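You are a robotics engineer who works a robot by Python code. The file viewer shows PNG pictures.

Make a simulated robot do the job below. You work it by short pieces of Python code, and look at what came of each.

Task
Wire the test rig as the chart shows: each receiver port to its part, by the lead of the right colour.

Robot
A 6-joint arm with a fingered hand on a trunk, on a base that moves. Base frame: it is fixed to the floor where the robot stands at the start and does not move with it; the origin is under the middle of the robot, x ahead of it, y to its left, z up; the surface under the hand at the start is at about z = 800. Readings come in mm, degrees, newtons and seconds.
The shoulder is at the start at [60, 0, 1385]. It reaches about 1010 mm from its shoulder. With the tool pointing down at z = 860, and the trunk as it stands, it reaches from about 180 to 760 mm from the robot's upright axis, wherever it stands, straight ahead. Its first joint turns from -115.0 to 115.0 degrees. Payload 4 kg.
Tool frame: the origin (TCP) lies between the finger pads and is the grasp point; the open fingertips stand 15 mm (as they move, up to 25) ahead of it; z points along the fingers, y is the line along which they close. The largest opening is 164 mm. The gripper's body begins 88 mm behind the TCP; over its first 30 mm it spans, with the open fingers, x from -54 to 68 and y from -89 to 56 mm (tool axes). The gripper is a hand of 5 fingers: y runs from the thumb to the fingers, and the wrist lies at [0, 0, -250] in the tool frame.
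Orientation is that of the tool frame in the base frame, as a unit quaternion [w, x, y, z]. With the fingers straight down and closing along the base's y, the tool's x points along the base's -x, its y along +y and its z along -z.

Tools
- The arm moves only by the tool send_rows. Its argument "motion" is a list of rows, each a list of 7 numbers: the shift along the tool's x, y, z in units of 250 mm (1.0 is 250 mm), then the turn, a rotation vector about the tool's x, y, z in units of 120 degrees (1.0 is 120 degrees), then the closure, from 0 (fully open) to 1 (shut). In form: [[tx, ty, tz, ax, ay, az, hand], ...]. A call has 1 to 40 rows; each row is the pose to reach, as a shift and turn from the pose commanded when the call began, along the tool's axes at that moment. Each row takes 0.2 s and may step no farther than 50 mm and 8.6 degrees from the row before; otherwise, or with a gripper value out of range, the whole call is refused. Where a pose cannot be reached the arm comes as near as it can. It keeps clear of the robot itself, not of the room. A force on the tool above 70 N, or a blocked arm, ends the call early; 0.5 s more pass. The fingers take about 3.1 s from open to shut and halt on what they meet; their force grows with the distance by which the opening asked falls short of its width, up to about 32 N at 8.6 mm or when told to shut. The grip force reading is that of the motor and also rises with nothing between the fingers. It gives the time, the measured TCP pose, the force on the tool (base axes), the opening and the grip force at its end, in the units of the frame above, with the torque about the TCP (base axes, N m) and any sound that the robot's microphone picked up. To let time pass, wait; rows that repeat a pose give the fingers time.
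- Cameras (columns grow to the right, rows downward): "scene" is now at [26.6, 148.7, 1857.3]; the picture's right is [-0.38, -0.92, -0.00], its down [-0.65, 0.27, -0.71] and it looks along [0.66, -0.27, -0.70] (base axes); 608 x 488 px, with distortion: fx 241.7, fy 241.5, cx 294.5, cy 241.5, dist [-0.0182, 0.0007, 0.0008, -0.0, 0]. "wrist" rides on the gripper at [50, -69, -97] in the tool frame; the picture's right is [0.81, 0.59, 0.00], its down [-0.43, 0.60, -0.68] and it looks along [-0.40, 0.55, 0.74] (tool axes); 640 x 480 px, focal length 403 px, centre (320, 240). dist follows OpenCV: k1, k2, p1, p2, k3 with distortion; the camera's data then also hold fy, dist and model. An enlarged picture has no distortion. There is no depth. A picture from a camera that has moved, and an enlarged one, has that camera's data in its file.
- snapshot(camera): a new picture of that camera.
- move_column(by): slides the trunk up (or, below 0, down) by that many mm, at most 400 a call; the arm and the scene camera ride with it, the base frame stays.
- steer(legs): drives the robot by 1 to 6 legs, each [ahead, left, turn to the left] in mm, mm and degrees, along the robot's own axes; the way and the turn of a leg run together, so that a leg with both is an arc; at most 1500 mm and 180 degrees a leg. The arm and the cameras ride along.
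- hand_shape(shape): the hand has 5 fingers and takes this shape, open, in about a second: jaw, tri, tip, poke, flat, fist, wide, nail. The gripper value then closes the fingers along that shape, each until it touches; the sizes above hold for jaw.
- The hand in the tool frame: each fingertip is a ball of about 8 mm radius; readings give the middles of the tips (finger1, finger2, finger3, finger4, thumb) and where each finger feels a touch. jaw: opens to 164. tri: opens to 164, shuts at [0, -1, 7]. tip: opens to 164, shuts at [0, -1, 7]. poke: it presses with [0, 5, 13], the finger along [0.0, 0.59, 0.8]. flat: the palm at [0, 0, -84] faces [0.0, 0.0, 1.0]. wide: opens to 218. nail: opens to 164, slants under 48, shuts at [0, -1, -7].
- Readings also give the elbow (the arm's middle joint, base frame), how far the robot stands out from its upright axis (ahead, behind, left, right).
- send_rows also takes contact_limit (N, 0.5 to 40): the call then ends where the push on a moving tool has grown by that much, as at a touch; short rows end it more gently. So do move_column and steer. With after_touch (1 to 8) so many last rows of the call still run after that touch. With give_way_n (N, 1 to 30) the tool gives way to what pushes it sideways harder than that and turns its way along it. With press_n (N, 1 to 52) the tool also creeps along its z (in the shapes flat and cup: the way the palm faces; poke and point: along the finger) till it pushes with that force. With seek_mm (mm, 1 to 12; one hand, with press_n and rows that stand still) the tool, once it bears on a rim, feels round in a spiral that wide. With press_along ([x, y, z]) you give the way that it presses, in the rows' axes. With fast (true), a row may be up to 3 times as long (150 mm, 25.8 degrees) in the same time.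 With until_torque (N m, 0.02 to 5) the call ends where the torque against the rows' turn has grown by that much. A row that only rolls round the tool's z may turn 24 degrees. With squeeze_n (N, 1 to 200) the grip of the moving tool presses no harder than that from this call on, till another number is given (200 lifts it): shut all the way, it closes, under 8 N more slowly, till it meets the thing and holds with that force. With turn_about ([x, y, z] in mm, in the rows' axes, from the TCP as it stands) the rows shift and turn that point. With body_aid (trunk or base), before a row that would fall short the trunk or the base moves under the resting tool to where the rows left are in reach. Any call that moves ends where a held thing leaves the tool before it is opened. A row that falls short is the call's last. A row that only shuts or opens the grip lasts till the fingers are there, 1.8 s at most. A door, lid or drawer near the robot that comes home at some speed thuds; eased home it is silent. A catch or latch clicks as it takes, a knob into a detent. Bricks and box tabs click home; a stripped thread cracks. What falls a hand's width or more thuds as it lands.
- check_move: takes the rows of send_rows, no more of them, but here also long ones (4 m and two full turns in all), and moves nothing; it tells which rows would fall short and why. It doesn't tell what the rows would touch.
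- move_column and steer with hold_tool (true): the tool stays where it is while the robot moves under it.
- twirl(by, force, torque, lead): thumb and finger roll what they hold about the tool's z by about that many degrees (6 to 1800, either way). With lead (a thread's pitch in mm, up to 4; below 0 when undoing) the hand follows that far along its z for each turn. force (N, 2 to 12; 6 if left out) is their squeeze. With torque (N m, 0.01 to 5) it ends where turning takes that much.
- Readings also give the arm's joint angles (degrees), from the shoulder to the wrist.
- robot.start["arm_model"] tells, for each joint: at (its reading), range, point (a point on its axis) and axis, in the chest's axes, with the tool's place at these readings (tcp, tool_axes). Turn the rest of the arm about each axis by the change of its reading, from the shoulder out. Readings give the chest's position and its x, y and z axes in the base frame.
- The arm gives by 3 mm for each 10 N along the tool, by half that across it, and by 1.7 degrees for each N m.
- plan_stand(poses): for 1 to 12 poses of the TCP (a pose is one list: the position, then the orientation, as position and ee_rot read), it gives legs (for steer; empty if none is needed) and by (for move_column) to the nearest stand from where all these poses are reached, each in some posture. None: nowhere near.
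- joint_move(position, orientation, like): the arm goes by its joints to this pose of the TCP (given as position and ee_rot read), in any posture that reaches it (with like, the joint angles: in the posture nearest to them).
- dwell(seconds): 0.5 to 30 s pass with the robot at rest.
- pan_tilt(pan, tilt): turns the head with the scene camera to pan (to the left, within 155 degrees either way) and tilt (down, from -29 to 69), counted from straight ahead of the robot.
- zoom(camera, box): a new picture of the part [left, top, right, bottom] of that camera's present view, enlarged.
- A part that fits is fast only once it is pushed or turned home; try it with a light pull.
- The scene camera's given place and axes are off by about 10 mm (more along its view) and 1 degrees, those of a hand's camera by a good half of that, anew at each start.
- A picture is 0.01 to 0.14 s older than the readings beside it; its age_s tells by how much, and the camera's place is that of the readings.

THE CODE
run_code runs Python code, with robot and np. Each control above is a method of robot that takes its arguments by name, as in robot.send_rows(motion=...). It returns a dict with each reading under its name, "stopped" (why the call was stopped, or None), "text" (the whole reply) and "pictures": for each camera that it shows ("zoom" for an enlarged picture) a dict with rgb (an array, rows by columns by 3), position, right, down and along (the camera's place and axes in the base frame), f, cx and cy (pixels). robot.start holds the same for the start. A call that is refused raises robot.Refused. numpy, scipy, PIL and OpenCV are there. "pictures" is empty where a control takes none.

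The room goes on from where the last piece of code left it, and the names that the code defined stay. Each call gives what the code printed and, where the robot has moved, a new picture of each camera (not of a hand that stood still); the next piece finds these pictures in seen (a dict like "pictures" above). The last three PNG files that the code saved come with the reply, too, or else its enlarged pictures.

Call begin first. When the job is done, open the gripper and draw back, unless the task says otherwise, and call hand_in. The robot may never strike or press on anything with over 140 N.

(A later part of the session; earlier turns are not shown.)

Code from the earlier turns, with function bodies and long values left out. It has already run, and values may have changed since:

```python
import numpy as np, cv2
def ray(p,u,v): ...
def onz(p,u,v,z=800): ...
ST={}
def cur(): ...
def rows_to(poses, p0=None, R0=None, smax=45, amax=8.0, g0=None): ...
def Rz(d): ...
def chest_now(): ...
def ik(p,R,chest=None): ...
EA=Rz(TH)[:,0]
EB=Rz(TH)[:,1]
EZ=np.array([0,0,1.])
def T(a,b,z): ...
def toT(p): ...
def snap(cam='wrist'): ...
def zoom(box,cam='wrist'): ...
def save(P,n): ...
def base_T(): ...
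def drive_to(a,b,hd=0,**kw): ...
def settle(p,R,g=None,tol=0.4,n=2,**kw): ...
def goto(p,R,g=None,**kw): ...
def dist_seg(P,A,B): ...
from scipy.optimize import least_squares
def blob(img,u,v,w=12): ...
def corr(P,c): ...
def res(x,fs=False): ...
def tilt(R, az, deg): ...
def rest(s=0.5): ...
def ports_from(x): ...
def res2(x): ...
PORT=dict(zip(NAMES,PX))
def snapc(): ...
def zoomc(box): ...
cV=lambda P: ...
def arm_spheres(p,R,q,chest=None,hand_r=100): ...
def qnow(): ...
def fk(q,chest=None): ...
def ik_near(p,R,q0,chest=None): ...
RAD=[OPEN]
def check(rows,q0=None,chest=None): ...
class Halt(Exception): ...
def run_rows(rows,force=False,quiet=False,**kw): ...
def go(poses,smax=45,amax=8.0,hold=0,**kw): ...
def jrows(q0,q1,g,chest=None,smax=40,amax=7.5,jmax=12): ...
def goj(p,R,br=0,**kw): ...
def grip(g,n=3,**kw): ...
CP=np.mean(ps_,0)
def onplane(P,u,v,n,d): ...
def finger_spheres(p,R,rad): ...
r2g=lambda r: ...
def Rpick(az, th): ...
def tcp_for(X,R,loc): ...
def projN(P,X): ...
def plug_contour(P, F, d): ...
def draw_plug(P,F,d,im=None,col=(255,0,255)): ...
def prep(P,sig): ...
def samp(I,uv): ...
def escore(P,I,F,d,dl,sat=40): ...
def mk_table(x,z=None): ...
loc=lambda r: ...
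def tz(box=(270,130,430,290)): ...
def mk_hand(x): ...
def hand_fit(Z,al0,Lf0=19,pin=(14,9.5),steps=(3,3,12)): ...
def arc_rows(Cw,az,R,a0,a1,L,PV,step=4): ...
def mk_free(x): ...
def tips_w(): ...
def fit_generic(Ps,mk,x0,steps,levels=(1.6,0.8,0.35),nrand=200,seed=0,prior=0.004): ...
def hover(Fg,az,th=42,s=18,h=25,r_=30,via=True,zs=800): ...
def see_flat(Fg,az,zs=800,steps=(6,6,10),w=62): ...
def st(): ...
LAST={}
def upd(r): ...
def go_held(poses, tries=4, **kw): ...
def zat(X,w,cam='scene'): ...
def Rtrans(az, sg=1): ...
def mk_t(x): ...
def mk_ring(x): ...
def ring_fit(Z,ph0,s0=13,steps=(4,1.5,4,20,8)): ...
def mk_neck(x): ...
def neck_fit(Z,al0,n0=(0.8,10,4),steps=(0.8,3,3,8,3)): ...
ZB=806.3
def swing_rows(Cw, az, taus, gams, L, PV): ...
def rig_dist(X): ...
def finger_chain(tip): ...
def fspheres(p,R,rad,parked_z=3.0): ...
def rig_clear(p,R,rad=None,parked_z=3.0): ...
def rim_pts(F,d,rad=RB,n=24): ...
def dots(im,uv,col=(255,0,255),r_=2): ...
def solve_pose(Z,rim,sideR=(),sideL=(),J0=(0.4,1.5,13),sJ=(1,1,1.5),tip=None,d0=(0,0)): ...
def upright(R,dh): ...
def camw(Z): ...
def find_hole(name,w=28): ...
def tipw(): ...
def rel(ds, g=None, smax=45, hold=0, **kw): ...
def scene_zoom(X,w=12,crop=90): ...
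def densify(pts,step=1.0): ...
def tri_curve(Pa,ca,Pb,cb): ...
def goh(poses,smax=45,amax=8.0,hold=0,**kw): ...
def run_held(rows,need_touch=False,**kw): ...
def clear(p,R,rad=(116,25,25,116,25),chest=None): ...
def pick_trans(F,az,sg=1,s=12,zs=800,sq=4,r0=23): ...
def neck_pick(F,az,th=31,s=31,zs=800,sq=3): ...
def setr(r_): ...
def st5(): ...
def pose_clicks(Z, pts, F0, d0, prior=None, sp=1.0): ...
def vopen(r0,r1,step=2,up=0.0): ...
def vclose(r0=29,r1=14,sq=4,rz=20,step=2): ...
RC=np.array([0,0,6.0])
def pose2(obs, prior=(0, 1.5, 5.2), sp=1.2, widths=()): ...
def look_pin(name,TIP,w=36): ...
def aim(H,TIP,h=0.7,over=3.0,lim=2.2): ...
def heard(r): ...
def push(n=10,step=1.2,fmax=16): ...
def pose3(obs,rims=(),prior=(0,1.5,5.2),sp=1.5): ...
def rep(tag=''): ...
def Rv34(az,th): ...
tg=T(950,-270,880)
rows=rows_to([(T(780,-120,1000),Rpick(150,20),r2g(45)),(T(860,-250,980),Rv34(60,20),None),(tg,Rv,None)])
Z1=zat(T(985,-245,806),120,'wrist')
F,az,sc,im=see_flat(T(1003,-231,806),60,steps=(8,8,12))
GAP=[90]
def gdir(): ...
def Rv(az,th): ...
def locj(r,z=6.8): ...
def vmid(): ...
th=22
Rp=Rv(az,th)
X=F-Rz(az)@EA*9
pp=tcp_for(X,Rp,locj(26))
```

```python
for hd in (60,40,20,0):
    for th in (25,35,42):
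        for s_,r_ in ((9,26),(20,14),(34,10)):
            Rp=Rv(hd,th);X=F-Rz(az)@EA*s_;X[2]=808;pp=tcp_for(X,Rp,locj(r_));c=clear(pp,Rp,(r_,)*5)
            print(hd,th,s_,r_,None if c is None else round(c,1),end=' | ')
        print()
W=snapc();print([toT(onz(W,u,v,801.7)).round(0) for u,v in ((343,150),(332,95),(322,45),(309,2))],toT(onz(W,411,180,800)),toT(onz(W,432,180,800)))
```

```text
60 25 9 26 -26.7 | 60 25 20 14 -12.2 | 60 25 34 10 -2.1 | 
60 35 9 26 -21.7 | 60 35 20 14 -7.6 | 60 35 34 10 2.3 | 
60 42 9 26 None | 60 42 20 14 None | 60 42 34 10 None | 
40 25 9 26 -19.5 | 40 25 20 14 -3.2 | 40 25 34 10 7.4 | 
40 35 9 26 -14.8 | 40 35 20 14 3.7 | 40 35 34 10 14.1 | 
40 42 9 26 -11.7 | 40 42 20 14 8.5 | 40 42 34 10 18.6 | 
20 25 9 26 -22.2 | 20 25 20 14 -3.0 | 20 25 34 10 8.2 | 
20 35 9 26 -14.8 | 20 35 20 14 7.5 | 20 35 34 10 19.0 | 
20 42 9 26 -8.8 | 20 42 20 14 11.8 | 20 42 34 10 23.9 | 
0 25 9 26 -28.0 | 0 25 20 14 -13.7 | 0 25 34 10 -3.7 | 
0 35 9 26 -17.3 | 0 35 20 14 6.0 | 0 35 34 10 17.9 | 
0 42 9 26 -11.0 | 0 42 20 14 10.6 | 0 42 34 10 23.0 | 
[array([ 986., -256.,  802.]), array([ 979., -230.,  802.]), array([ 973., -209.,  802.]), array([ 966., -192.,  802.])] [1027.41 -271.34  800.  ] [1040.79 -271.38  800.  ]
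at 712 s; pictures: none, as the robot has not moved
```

```python
Rp=Rv(35,38);X=F-Rz(az)@EA*30;X[2]=815.5;setr(11)
grip(r2g(11),n=3)
pp=tcp_for(X,Rp,locj(11));go([(pp+[0,0,30]-EA*15,Rp,None)]);goto(pp+[0,0,6],Rp);rest();print(vmid(),toT(X))
rel([-EZ*12],smax=1.0,contact_limit=2.5);print(vmid());st5()
save(tz((230,110,450,275)),'a.png')
dv=Rz(200)@EA
rel([-EZ*1.2,-EZ*1.2+dv*75],smax=6,hold=1);print(vmid());st5()
rel([EZ*30],smax=10,g=r2g(34),hold=2);setr(34);rest()
```

```text
[ 986.38 -258.23  820.01] [ 987.2  -258.28  815.5 ]
stop: stopped in row 6: the force on the tool changed by as much as was aske
[ 987.82 -257.2   817.43]
r [13.1 12.6 12.2 11.6 12.3] z [7.  6.5 7.9 6.6 7.3] touch None F [0.1, -0.6, 1.6] ff 0.0
[ 917.12 -283.95  816.23]
r [13.1 12.6 12.2 11.6 12.3] z [7.  6.5 7.9 6.6 7.3] touch None F [-0.3, -0.6, -0.1] ff 0.0
at 725 s; pictures: scene, wrist, a.png
```

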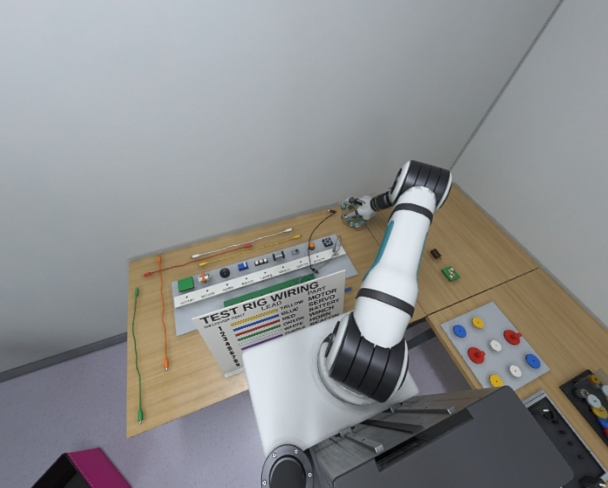

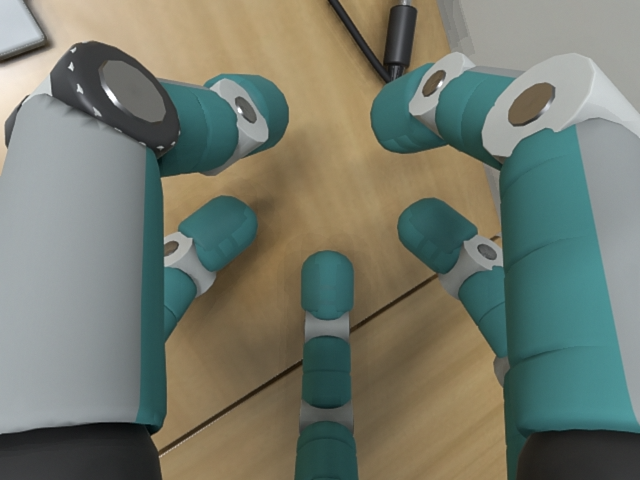

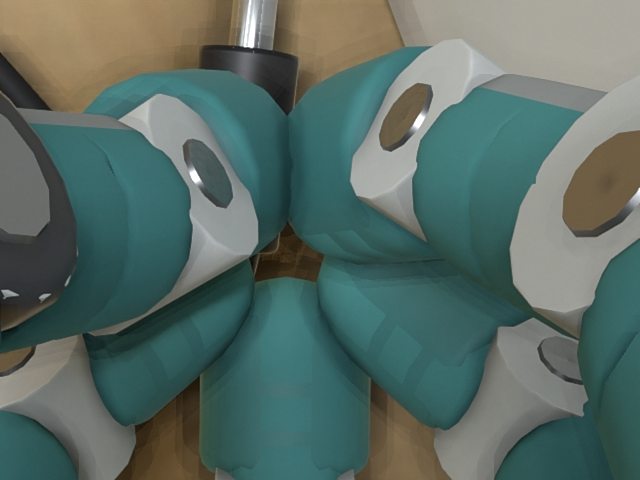

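```python
def down_touch(dmax,step=1.0,fmin=2.0):
    for i in range(int(dmax/step)):
        rel([-EZ*step],hold=1);f=LAST.get('mean force',LAST['wrist_force'])
        if LAST.get('touch') and f[2]>fmin: break
    print('down',(i+1)*step,vmid());st5()
grip(r2g(11),n=3);setr(11)
X=F-Rz(az)@EA*29;X[2]=815.5
pp=tcp_for(X,Rp,locj(11));go([(pp+[0,0,20]-EA*10,Rp,None)]);goto(pp+[0,0,3],Rp)
down_touch(10)
save(tz((230,110,450,275)),'a.png')
rel([dv*75],smax=6,hold=1);print(vmid());st5()
rel([EZ*30],smax=10,g=r2g(34),hold=2);setr(34);rest()
```

```text
down 7.0 [ 988.54 -258.23  810.8 ]
r [13.2 12.5 12.8 10.7 12.3] z [7.  7.2 7.4 6.2 6.7] touch [[9.3, -3.7, 10.7], None, [-7.7, 6.4, 13.9], [-9.6, -2.8, 11.5], None] F [-0.6, 0.1, 3.4] ff 0.0
[ 917.87 -283.22  809.44]
r [13.2 12.5 12.8 11.3 12.3] z [7.  7.2 7.4 6.5 6.7] touch [None, None, [-8.2, 5.8, 14.1], [-9.8, 0.0, 12.6], None] F [0.0, 0.4, 0.3] ff 0.1
at 739 s; pictures: scene, wrist, a.png
```

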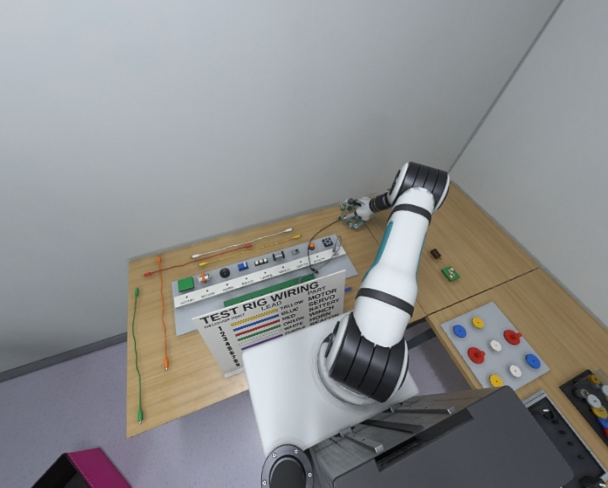

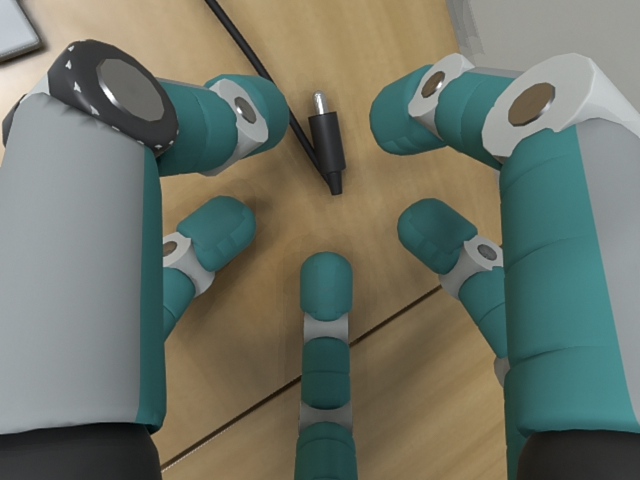

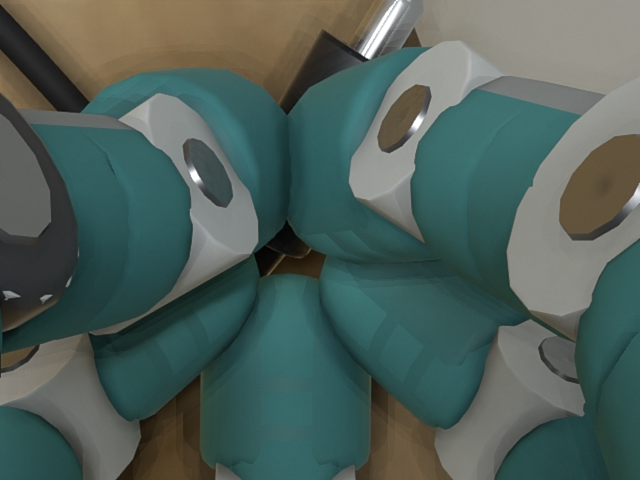

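```python
W=snapc();Fg=onz(W,324,114,806);J=onz(W,336,193,806);dd=toT(Fg-J);az0=np.degrees(np.arctan2(dd[1],dd[0]))
F,az,sc,im=see_flat(Fg,az0,steps=(3,3,6));print(toT(F),az,sc);save(im,'a.png')
def flat_pinch(F,az,s=14,th=30,r0=30,r1=21,zs=800,sq=4,hd=None):
    Rp=Rv(az if hd is None else hd,th);X=F-Rz(az)@EA*s;X[2]=zs+8;setr(r0)
    pp=tcp_for(X,Rp,locj(r0));print('rig',rig_clear(pp+[0,0,1],Rp))
    go([(pp+[0,0,22],Rp,r2g(r0))],hold=2);goto(pp+[0,0,7],Rp);m=vmid();e=toT(X)-m;print('err',e[:2])
    rel([-EZ*3],hold=1);down_touch(9,1.0,1.2)
    vclose(r0,r1,sq,r1,2.5)
    return Rp
Rp=flat_pinch(F,az,s=14,th=30,r0=33);print(vmid())
save(tz((230,110,450,275)),'b.png')
```

```text
[ 949.4  -254.64  806.  ] 77.33305773749726 0.4193593031597369
rig [31.11 19.71  1.26  1.26 19.71]
err [ 0.13 -1.  ]
down 5.0 [ 948.51 -265.5   810.39]
r [33.6 33.7 32.  31.1 31.9] z [6.1 7.1 5.5 5.9 5.9] touch [None, None, [-22.2, 21.5, 14.3], [-31.0, -5.0, 15.6], None] F [-1.3, -0.5, 2.9] ff 0.0
None
r [12.5 12.5 16.3 14.8 13.3] z [4.3 4.4 5.4 6.4 4.9] touch [None, None, [-6.6, 10.1, 7.2], [-10.2, -3.8, 7.3], None] F [-0.3, -0.5, -0.2] ff 4.3
[ 951.09 -262.11  810.32]
at 753 s; pictures: scene, wrist, a.png, b.png
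```

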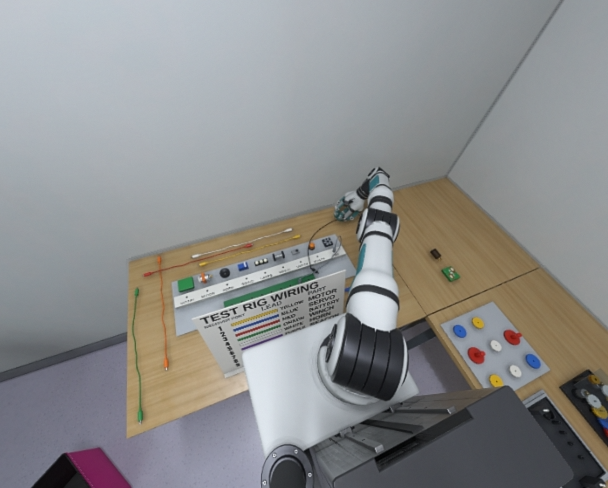

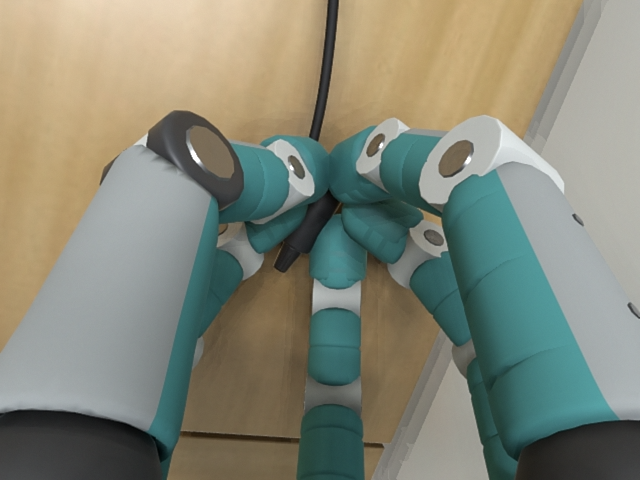

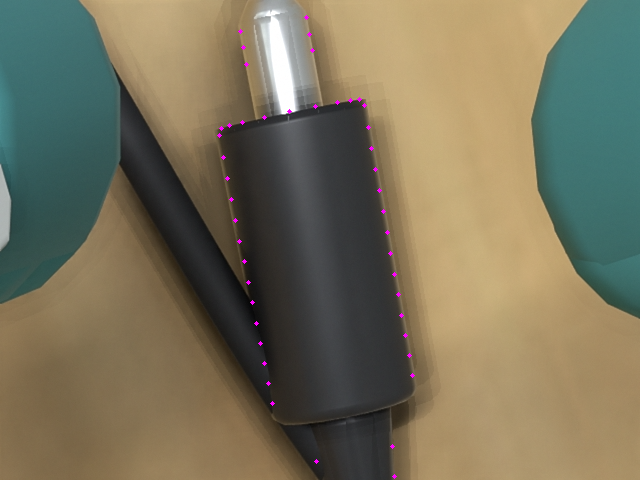

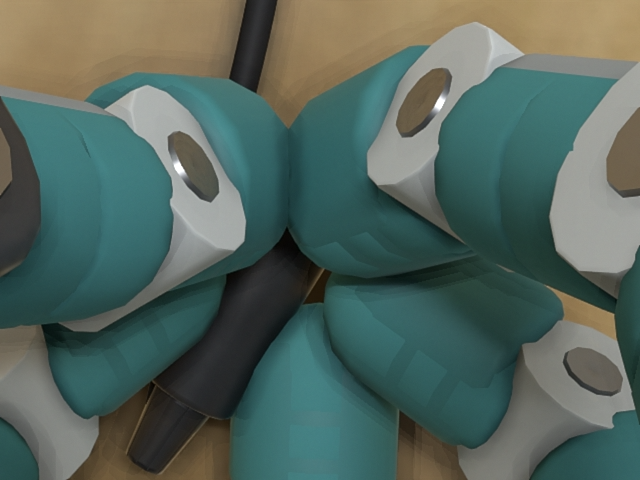

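```python
S=snap('scene');print([toT(onz(S,u,v,805)).round(0) for u,v in ((435,254),(450,273),(442,325),(490,302))])
setr(16);Rp=Rv(90,30)
poses=[(T(940,-255,860),cur()[1],None),(T(850,-170,1080),Rp,None),(T(760,-90,1230),Rp,None),(T(750,-90,1330),Rp,None)]
rows=rows_to(poses,smax=35);print(check(rows))
run_held(rows+[rows[-1]],need_touch=True);st5()
```

```text
[array([ 612., -531.,  805.]), array([ 515., -530.,  805.]), array([ 353., -358.,  805.]), array([ 360., -592.,  805.])]
{'ok': False, 'margin': np.float64(-16.7), 'step': np.float64(11.7), 'clear': np.float64(32.0), 'q': array([ 35.52,   8.43,   0.  ,  91.44,  24.37,  97.67, -17.71])}
Traceback (most recent call last):
  File "code147", line 5, in <module>
    run_held(rows+[rows[-1]],need_touch=True);st5()
    ~~~~~~~~^^^^^^^^^^^^^^^^^^^^^^^^^^^^^^^^^
  File "code95", line 8, in run_held
    try: r=run_rows(rows,quiet=True,**kw);msg=r['stopped']
           ~~~~~~~~^^^^^^^^^^^^^^^^^^^^^^
  File "code21", line 25, in run_rows
    if not c['ok'] and not force: raise Halt(str(c))
                                  ^^^^^^^^^^^^^^^^^^
Halt: {'ok': False, 'margin': np.float64(-16.7), 'step': np.float64(11.7), 'clear': np.float64(32.0), 'q': array([ 35.52,   8.43,   0.  ,  91.44,  24.37,  97.67, -17.71])}
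at 755 s; pictures: none, as the robot has not moved
```

```python
Rp=Rv(75,30)
poses=[(T(940,-255,860),cur()[1],None),(T(850,-170,1000),Rp,None),(T(770,-100,1090),Rp,None)]
rows=rows_to(poses,smax=35);print(check(rows))
run_held(rows+[rows[-1]],need_touch=True);st5()
r=upd(robot.move_column(by=230));print(r['stopped'],toT(cur()[0]),ST['chest position']);st5()
```

```text
{'ok': True, 'margin': np.float64(4.0), 'step': np.float64(13.4), 'clear': np.float64(32.0), 'q': array([ 36.89,  21.11,   0.  , 111.09,  31.35,  63.44, -21.78])}
r [12.5 12.5 16.3 14.7 13.3] z [4.3 4.4 5.4 6.1 4.9] touch [None, None, [-7.0, 10.2, 6.5], [-10.5, -3.8, 6.2], None] F [-0.7, -0.1, 0.1] ff 4.1
None [ 765.51 -100.9  1315.3 ] [290.3, -32.6, 1460.4]
r [12.5 12.5 16.3 14.9 13.3] z [4.3 4.4 5.4 6.2 4.9] touch [None, None, [-7.4, 10.0, 7.4], [-9.7, -3.4, 7.4], None] F [0.8, 0.0, 0.5] ff 4.3
at 764 s; pictures: scene, wrist
```

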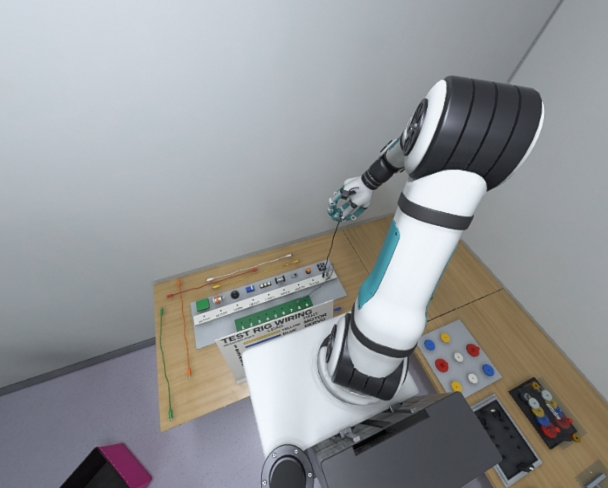

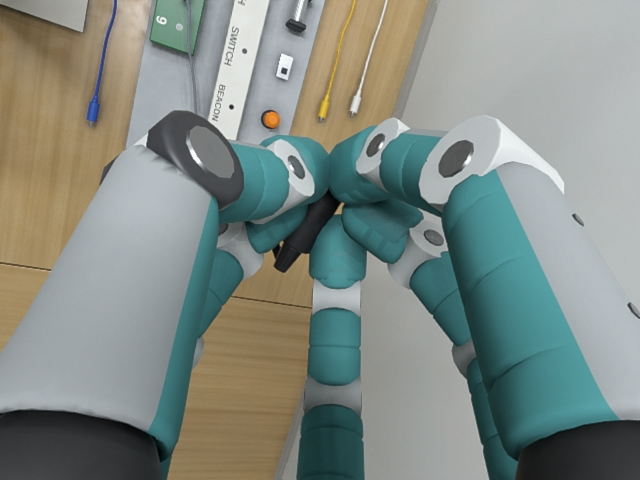

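```python
for nm,X in (('9',PORT['9']),('SW',PORT['SWITCH']),('1',PORT['1']),('BAT',PORT['BATTERY'])):
    for cz in (1234,1350,1460):
        c,C=chest_now();c=c.copy();c[2]=cz
        q=ik(X+EZ*40,Rpick(90,-5),(c,C));print(nm,cz,q[0].round(0) if q else None)
LJ=locj(15.5,5.5)
def Pv(a,b,z,R,l=None): return (tcp_for(T(a,b,z),R,LJ if l is None else l),R,None)
Ra=Rv(90,15);Rb=Rv(90,30)
poses=[Pv(750,-300,1290,Ra),Pv(740,-480,1270,Ra),Pv(740,-480,1225,Ra),Pv(725,-400,1080,Ra),Pv(705,-300,900,Rb),Pv(695,-260,830,Rb),Pv(690,-192,826,Rb)]
rows=rows_to(poses,smax=30);print(check(rows))
```

```text
9 1234 [  7.  34.   0. 135. -26.  11. 109.]
9 1350 [   7.   55.    0.  125. -106.    5. -170.]
9 1460 [   7.   74.    0.  112. -144.    8. -133.]
SW 1234 [  6.  40.   0. 120. -15.  20.  98.]
SW 1350 [  6.  58.   0. 112. -27.  11. 111.]
SW 1460 [  6.  75.   0.  99. -43.   7. 128.]
1 1234 [-37.  40.   0. 120. -10.  23. 137.]
1 1350 [-37.  58.   0. 112. -17.  14. 144.]
1 1460 [-37.  75.   0.  99. -24.  10. 152.]
BAT 1234 [-44.  55.   0.  86.  -5.  42. 138.]
BAT 1350 [-44.  70.   0.  77.  -6.  36. 139.]
BAT 1460 [-44.  87.   0.  62.  -6.  35. 140.]
{'ok': False, 'margin': np.float64(-4.8), 'step': np.float64(9.1), 'clear': np.float64(153.2), 'q': array([ 47.91,  89.26,   0.  ,  72.68,  28.64,  44.83, -54.84])}
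at 764 s; pictures: none, as the robot has not moved
```

```python
goh([Pv(750,-300,1300,Ra),Pv(740,-480,1290,Ra)],smax=25,hold=3)
r=upd(robot.move_column(by=-80));print(r['stopped'])
goh([Pv(730,-420,1215,Ra)],smax=20)
r=upd(robot.move_column(by=-146));print(r['stopped'],ST['chest position'])
goh([Pv(705,-300,900,Rb),Pv(695,-270,828,Rb),Pv(690,-205,826,Rb)],smax=20,hold=2);rest();st5();print(vmid())
save(tz((200,130,420,295)),'a.png')
```

```text
Traceback (most recent call last):
  File "code150", line 1, in <module>
    goh([Pv(750,-300,1300,Ra),Pv(740,-480,1290,Ra)],smax=25,hold=3)
    ~~~^^^^^^^^^^^^^^^^^^^^^^^^^^^^^^^^^^^^^^^^^^^^^^^^^^^^^^^^^^^^
  File "code95", line 4, in goh
    rows=rows_to(poses,smax=smax,amax=amax);return run_held(rows+[rows[-1]]*hold,**kw)
                                                   ~~~~~~~~^^^^^^^^^^^^^^^^^^^^^^^^^^^
  File "code95", line 8, in run_held
    try: r=run_rows(rows,quiet=True,**kw);msg=r['stopped']
           ~~~~~~~~^^^^^^^^^^^^^^^^^^^^^^
  File "code21", line 25, in run_rows
    if not c['ok'] and not force: raise Halt(str(c))
                                  ^^^^^^^^^^^^^^^^^^
Halt: {'ok': False, 'margin': np.float64(-6.8), 'step': np.float64(8.3), 'clear': np.float64(214.7), 'q': array([ 57.07,  59.46,   0.  ,  45.4 ,   8.21,  87.76, -39.98])}
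at 764 s; pictures: none, as the robot has not moved
```

```python
Ro=tilt(Rv(90,0),-50,12)
goh([Pv(750,-300,1300,Ro),Pv(740,-480,1290,Ro)],smax=25,hold=3)
r=upd(robot.move_column(by=-80));print(r['stopped'])
goh([Pv(730,-420,1215,Ro)],smax=20)
r=upd(robot.move_column(by=-146));print(r['stopped'],ST['chest position'])
goh([Pv(705,-300,900,Rb),Pv(695,-270,828,Rb),Pv(690,-205,826,Rb)],smax=20,hold=2);rest();st5();print(vmid())
save(tz((200,130,420,295)),'a.png')
```

```text
None
None [290.7, -33.1, 1237.5]
r [12.5 12.5 16.3 14.5 13.3] z [4.3 4.4 5.4 6.5 4.9] touch [None, None, [-7.2, 9.6, 7.5], [-9.9, -3.8, 6.5], None] F [-0.09, -0.16, 0.33] ff 4.2
[ 690.79 -201.76  825.87]
at 782 s; pictures: scene, wrist, a.png
```

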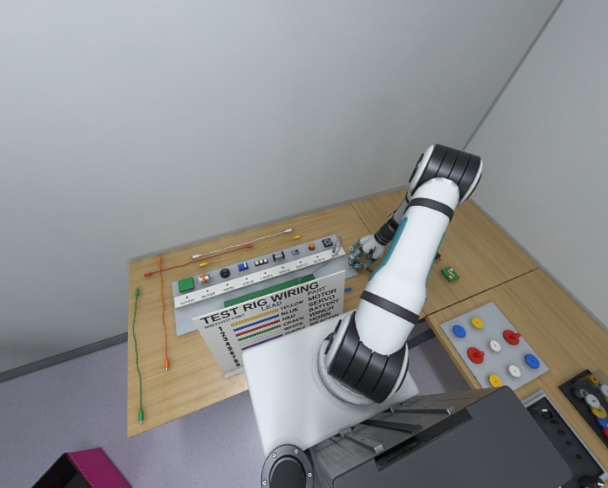

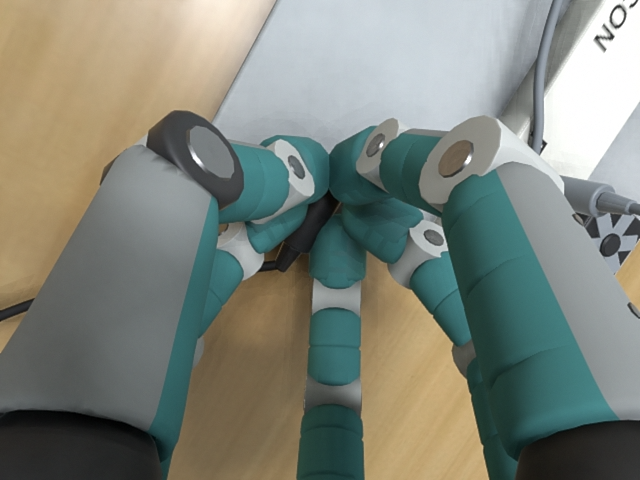

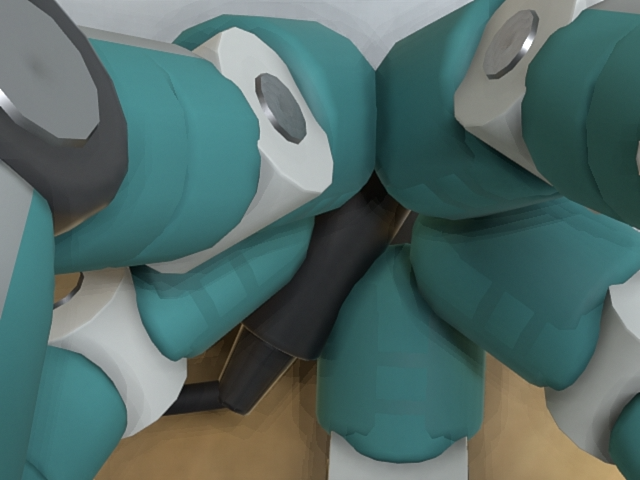

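```python
Zp=tz((200,130,420,295))
F,d,e=pose_clicks(Zp,[(-24,(280,333)),(-34,(235,402))],-gdir()*0+[0,0,12],-gdir()*0.87+[0,0,.5],prior=locj(14.5,7.0),sp=0.7);print(F,d,e)
Fh,dh=F,d;save(draw_plug(Zp,F,d),'a.png')
Rc=Rv(45,30);SH=F-24*d
goh([(tcp_for(T(640,-209,826),Rc,SH),Rc,None)],smax=15,hold=2);rest();st5()
p,R=cur();print(toT(p+R@SH),toT(R@d))
Zc=tz((160,60,480,300));save(Zc,'b.png')
```

```text
[ 1.94  0.53 14.43] [ 0.82 -0.27  0.51] 0.7522547934448119
r [12.5 12.5 16.3 14.5 13.3] z [4.3 4.4 5.4 6.5 4.9] touch [None, None, [-7.0, 9.2, 7.0], [-10.5, -4.0, 7.0], None] F [-0.27, 0.08, -0.06] ff 4.2
[ 639.33 -207.4   825.27] [ 0.7   0.71 -0.01]
at 787 s; pictures: scene, wrist, a.png, b.png
```

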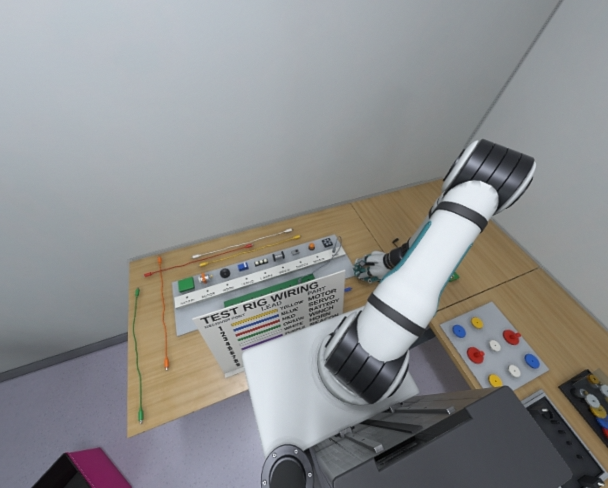

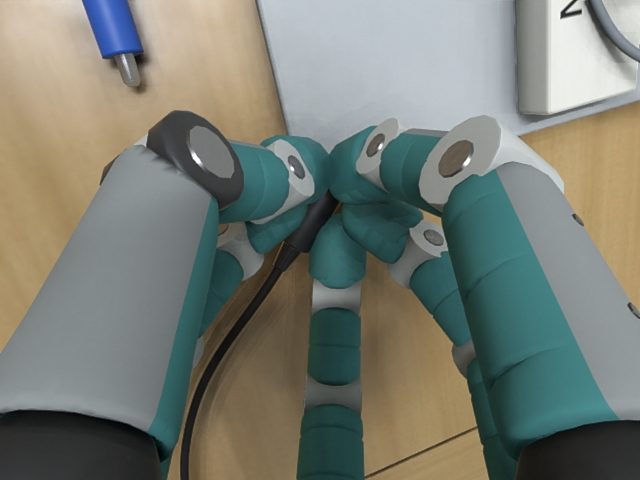

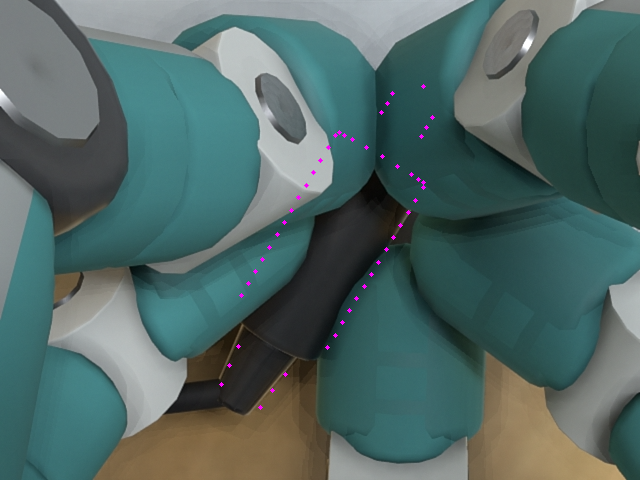

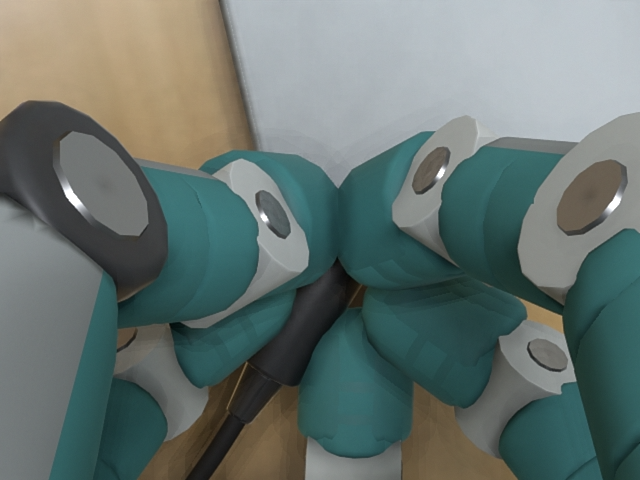

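```python
W=snapc();e1=np.array([toT(onz(W,u,v,ZB)) for u,v in ((259,10),(288,130))]);e2=np.array([toT(onz(W,u,v,ZB)) for u,v in ((525,133),(635,103))]);print(e1,e2)
apex=T(e1[1,0],e2[0,1],ZB);hd=Rz(45)@EA
p,R=cur();tgt=apex+hd*1.0+EZ*6;t=tgt-(p+R@SH);print(toT(t))
rel([t*[1,1,0],t+EZ*3],smax=5,hold=1);down_touch(7,1.0,1.5)
vopen(15.5,28,up=3.0);rest()
F,az,sc,im=see_flat(apex+hd*25+EZ*6,45,zs=ZB,steps=(4,4,10),w=80);print(toT(F),az,sc,vmid());save(im,'a.png')
```

```text
[[ 648.52 -133.28  806.3 ]
 [ 648.94 -172.43  806.3 ]] [[ 751.85 -197.9   806.3 ]
 [ 813.74 -198.55  806.3 ]]
[ 10.31  10.2  -12.97]
down 3.0 [ 655.37 -189.29  815.56]
r [12.5 12.5 14.9 14.3 13.3] z [4.3 4.4 5.6 6.2 4.9] touch [None, None, [-6.5, 9.7, 7.6], [-10.0, -3.9, 7.9], None] F [0.1, -0.2, 1.7] ff 3.4
None
r [27.5 29.2 28.  27.8 28.3] z [6.5 6.6 6.1 6.9 6.1] touch None F [-0.32, -0.18, -0.18] ff 0.0
[ 661.67 -182.51  812.3 ] 45.154854589288774 0.3543865059765222 [ 653.48 -191.95  816.33]
at 794 s; pictures: scene, wrist, a.png
```

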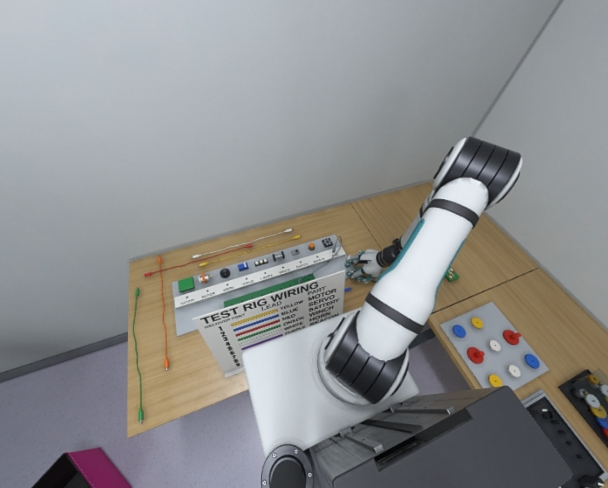

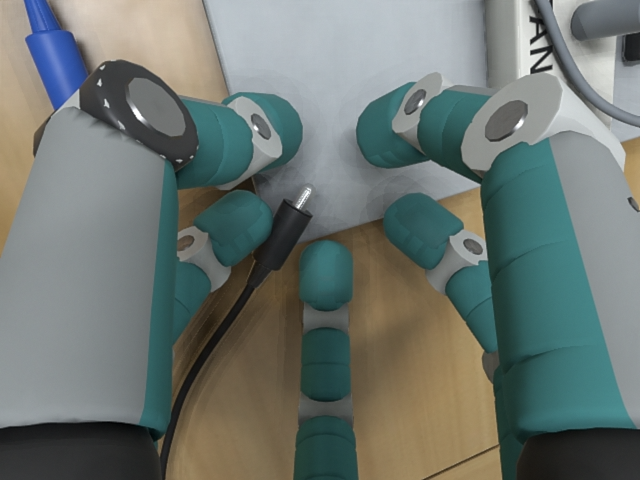

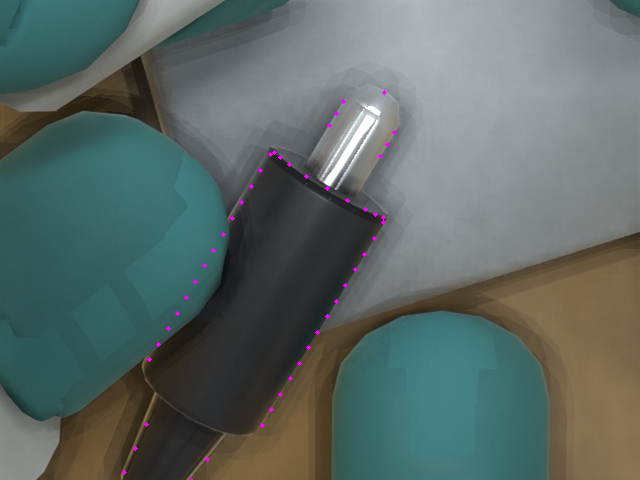

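```python
def neck_regrasp(F,az,ztip,s=30,r0=28,floor=True,rz=19):
    X=toT(F-Rz(az)@EA*s);m=vmid();dd=X-m
    rel([EA*dd[0]+EB*dd[1]],smax=4,hold=1)
    if floor:
        rel([EZ*(ztip+3-m[2])],smax=2,hold=1);down_touch(7,1.0,1.2)
    else:
        rel([EZ*(ztip-m[2])],smax=1.5,hold=1)
    print('at',vmid(),'want',X);im=tz((200,110,440,290))
    vclose(r0,14,4,rz);return im
im=neck_regrasp(F,az,808,s=29);save(im,'a.png');save(tz((230,90,430,290)),'b.png')
```

```text
down 3.0 [ 642.25 -202.    808.43]
r [27.5 29.2 26.6 27.4 28.3] z [6.5 6.6 6.3 5.9 6.1] touch [None, None, [-18.6, 18.0, 16.8], [-25.2, -4.1, 14.7], None] F [-0.8, 0.8, 3.4] ff 0.0
at [ 642.25 -202.    808.43] want [ 641.22 -203.07  812.3 ]
None
r [18.9 12.2 13.3 15.7 14.4] z [6.7 4.1 5.5 5.  4.4] touch [[15.3, -4.6, 14.1], None, [-7.8, 5.8, 4.7], [-11.6, -0.4, 4.8], [1.7, -8.3, 7.3]] F [1.2, 0.0, 2.2] ff 3.8
at 800 s; pictures: scene, wrist, a.png, b.png
```

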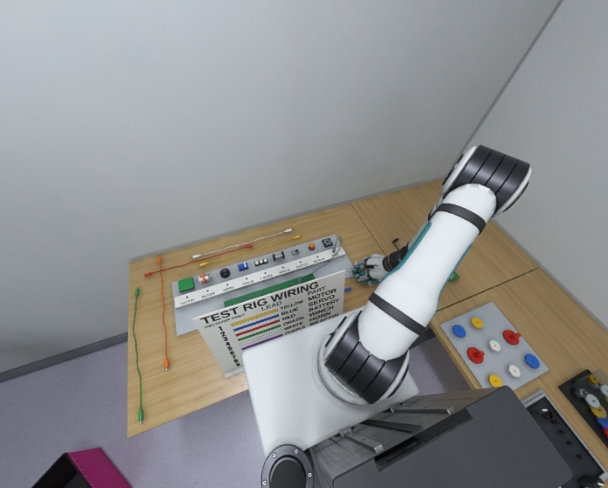

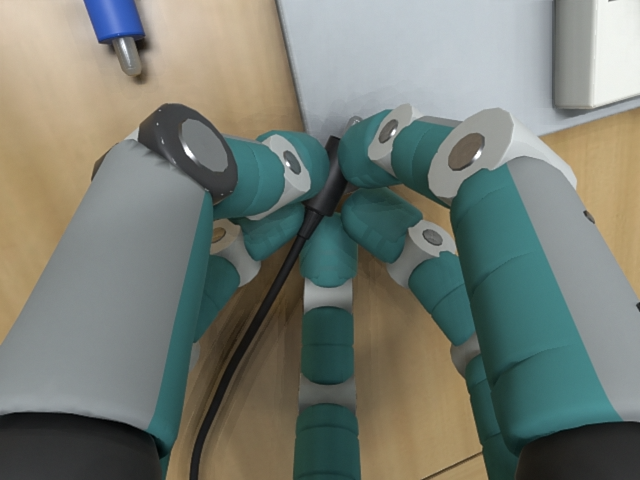

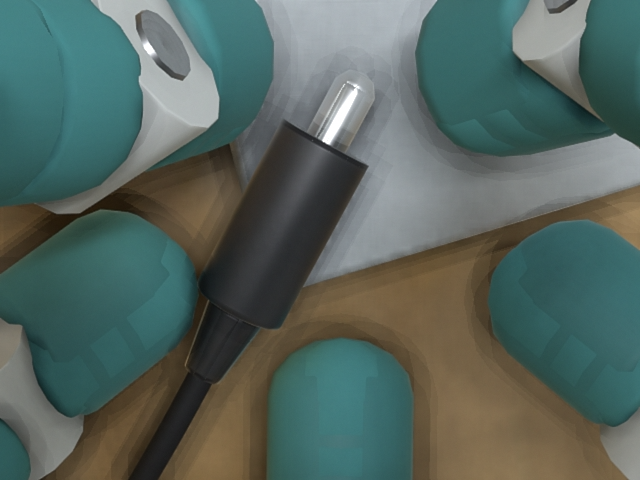

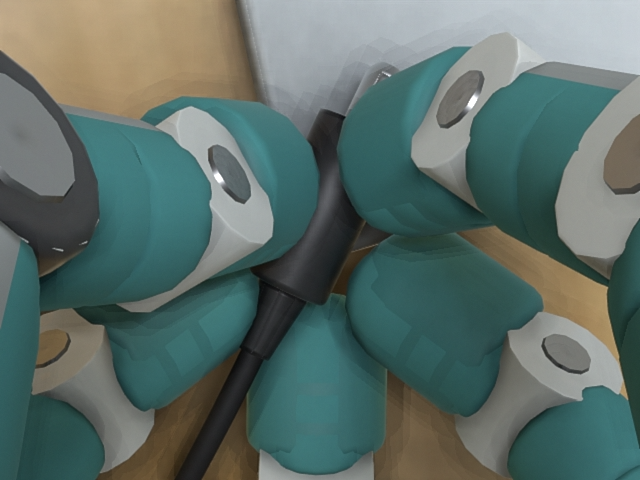

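```python
p,R=cur();Ru=Rv(45,-10);hd=Rz(45)@EA
Xr=PORT['SWITCH']+EZ*48-hd*12
goh([(p+[0,0,18],R,None),(tcp_for(T(690,-150,900),Rv(45,10),RC),Rv(45,10),None),(tcp_for(Xr+EZ*30,Ru,RC),Ru,None),(tcp_for(Xr,Ru,RC),Ru,None)],smax=30,amax=6,hold=2);rest();st5();print(ST['joint angles'])
Za=tz((280,85,390,167));Zb=tz((280,175,380,250));save(Za,'a.png');save(Zb,'b.png')
```

```text
r [18.9 13.5 14.4 16.4 14.4] z [6.7 4.1 5.8 5.6 4.4] touch [[15.7, -4.9, 15.1], None, [-6.5, 5.8, 5.5], [-11.1, -1.4, 4.7], None] F [-0.23, 0.34, -0.13] ff 3.7
[5.2, 40.5, 0.0, 116.2, -15.3, 30.5, 71.8]
at 805 s; pictures: scene, wrist, a.png, b.png
```

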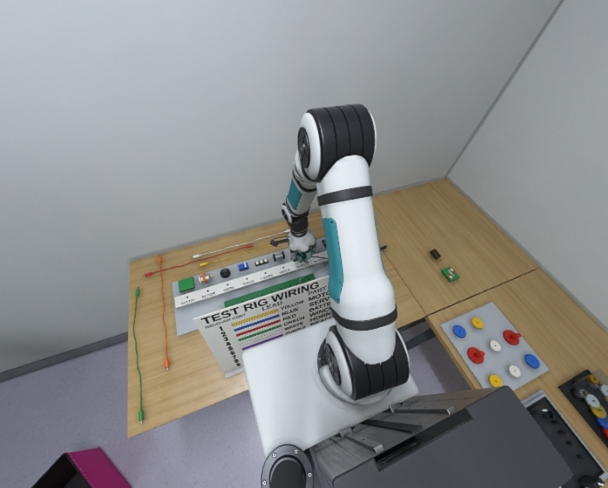

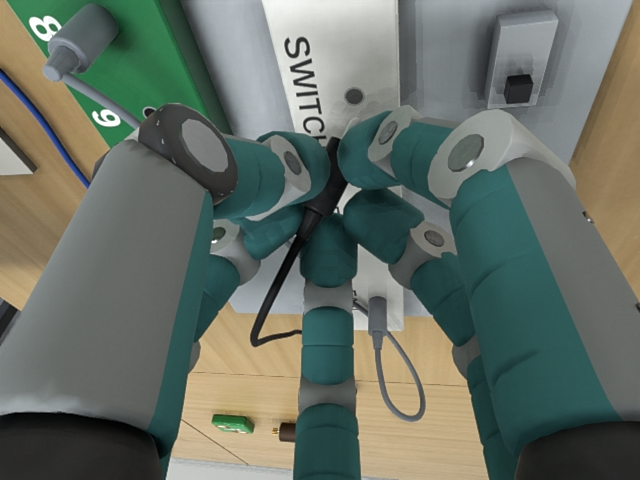

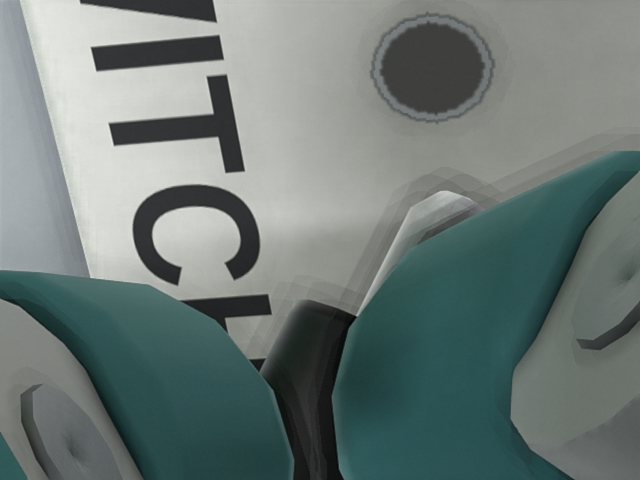

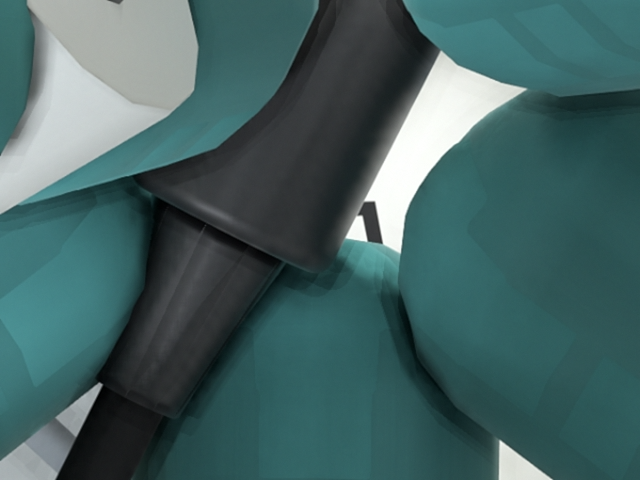

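```python
def pose3(obs,rims=(),prior=None,sp=1.5,d0=None):
    if prior is None: prior=gdir()*3.5+[0,0,5.5]
    def mk(x):
        d=x[3:6]/np.linalg.norm(x[3:6]);return x[:3],d
    def res(x):
        F,d=mk(x);out=[]
        for Z,s_,uv in obs: out+=list((projN(Z,F+d*s_)-np.array(uv))/Z['f']*145/0.25)
        for Z,s_,rad,pts in rims:
            for u,v in pts:
                o,r_=ray(Z,u+.5,v+.5);C=F+d*s_;X=o+r_*((C-o)@d)/(r_@d);out.append((np.linalg.norm(X-C)-rad)/0.25)
        out+=list(np.cross(np.array(prior)-F,d)/sp)
        return np.r_[out,(np.linalg.norm(x[3:6])-1)*10]
    d0=-gdir()*0.6+[0,0,.8]
    s=least_squares(res,np.r_[prior+25*d0,d0]);F,d=mk(s.x)
    print('F',F,'d',d,'tilt %.1f'%np.degrees(np.arccos(d[2])),'tip',F+6.9*d,'J',F-34*d,'res',np.abs(s.fun).max().round(2));return F,d
F,d=pose3([(Za,6.9,(443,236)),(Zb,-24,(233,222)),(Zb,-34,(143,395))],prior=gdir()*6.5+[0,0,5.5])
save(draw_plug(Za,F,d),'a.png');save(draw_plug(Zb,F,d),'b.png')
H,im=find_hole('SWITCH');p,R=cur();print(toT(H),toT(p+R@(F+6.9*d)),toT(R@d))
```

```text
F [13.06 -6.   20.45] d [ 0.75 -0.3   0.59] tilt 53.7 tip [18.22 -8.09 24.53] J [-12.36   4.26   0.34] res 0.88
hole SWITCH [1.92 0.39 3.25] 0.51
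[773.41  10.65 824.69] [775.96  15.37 849.91] [ 0.45  0.53 -0.72]
at 805 s; pictures: a.png, b.png
```

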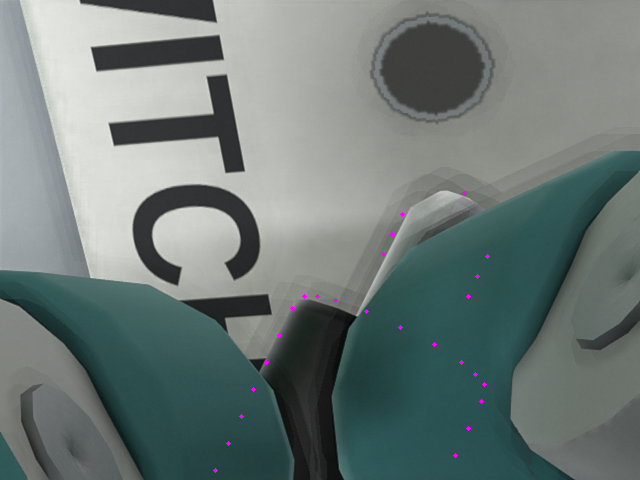

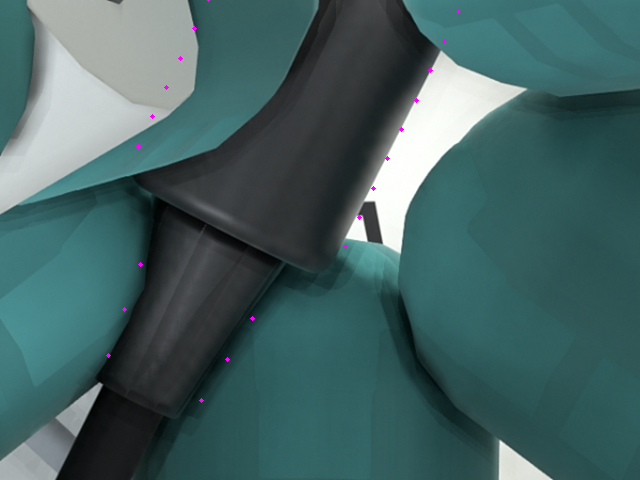

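```python
TIP=F+6.9*d;dH=d.copy()
R2=Rv(45,-20)
goh([(tcp_for(H+EZ*10,R2,TIP),R2,None)],smax=8,amax=5,hold=2);rest()
Z,W,H=look_pin('SWITCH',TIP);st5()
```

```text
hole [ 0.8  -1.16] 0.56 tip px [322.59 314.7 ]
r [18.9 13.5 14.4 16.4 14.4] z [6.7 4.1 5.8 5.6 4.4] touch [[16.5, -4.4, 15.2], None, [-7.0, 6.2, 5.8], [-11.2, -1.1, 5.5], None] F [0.23, 0.13, -0.12] ff 3.0
at 806 s; pictures: scene, wrist, a.png
```

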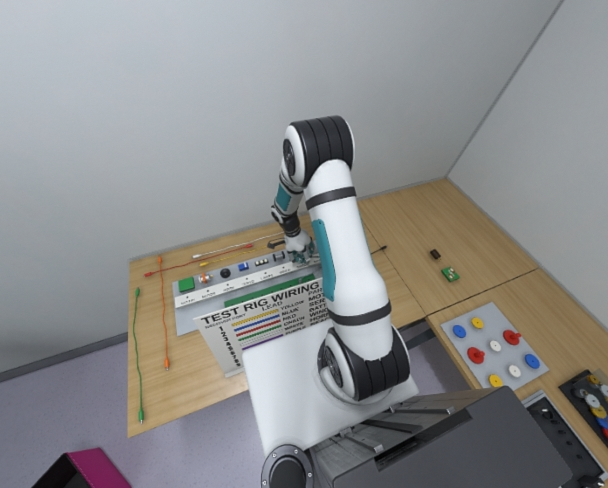

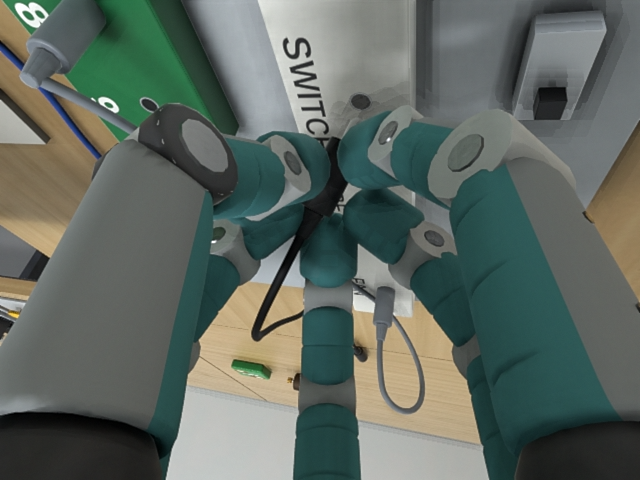

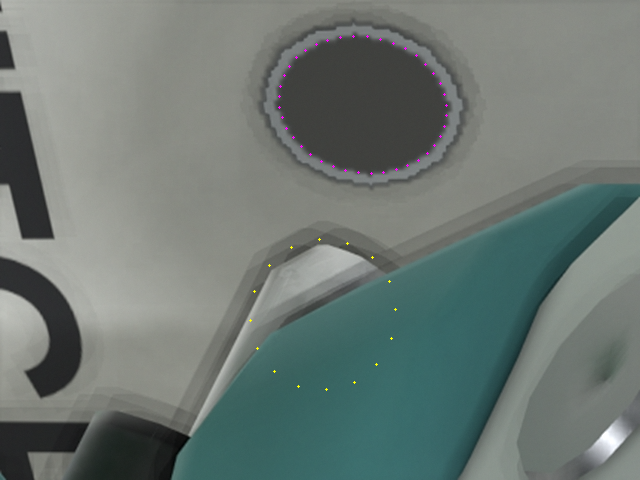

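```python
def mf(): return np.array(LAST.get('mean force',LAST['wrist_force']),float)
def aim(H,TIP,h=0.9,over=4.0,lim=1.8):
    p,R=cur();X=p+R@TIP;u=R@(TIP-CP);u/=np.linalg.norm(u);t=H+EZ*h-X;print('t',toT(t),'los',np.degrees(np.arccos(-u[2])).round(0))
    rel([t-3.2*u],smax=3,hold=2);f0=mf();s_=-3.2
    while s_<over:
        rel([u*0.8],hold=2);s_+=0.8;f=mf()
        if f[2]-0.5*f0[2]>lim: break
    print('along',round(s_,1),toT(f));return s_
aim(H,TIP);Z,W,H2=look_pin('SWITCH',TIP);st5()
```

```text
t [-0.19  0.54 -9.98] los 44.0
along 1.6 [ 0.88 -0.36  1.81]
hole [ 2.39 -1.24] 0.27 tip px [322.59 314.7 ]
r [18.3 13.5 14.4 16.4 14.4] z [7.3 4.1 5.8 5.6 4.4] touch [[14.5, -3.8, 14.2], None, [-6.6, 5.6, 6.6], [-11.0, -2.3, 5.3], None] F [0.7, -0.65, 1.81] ff 2.9
at 812 s; pictures: scene, wrist, a.png
```

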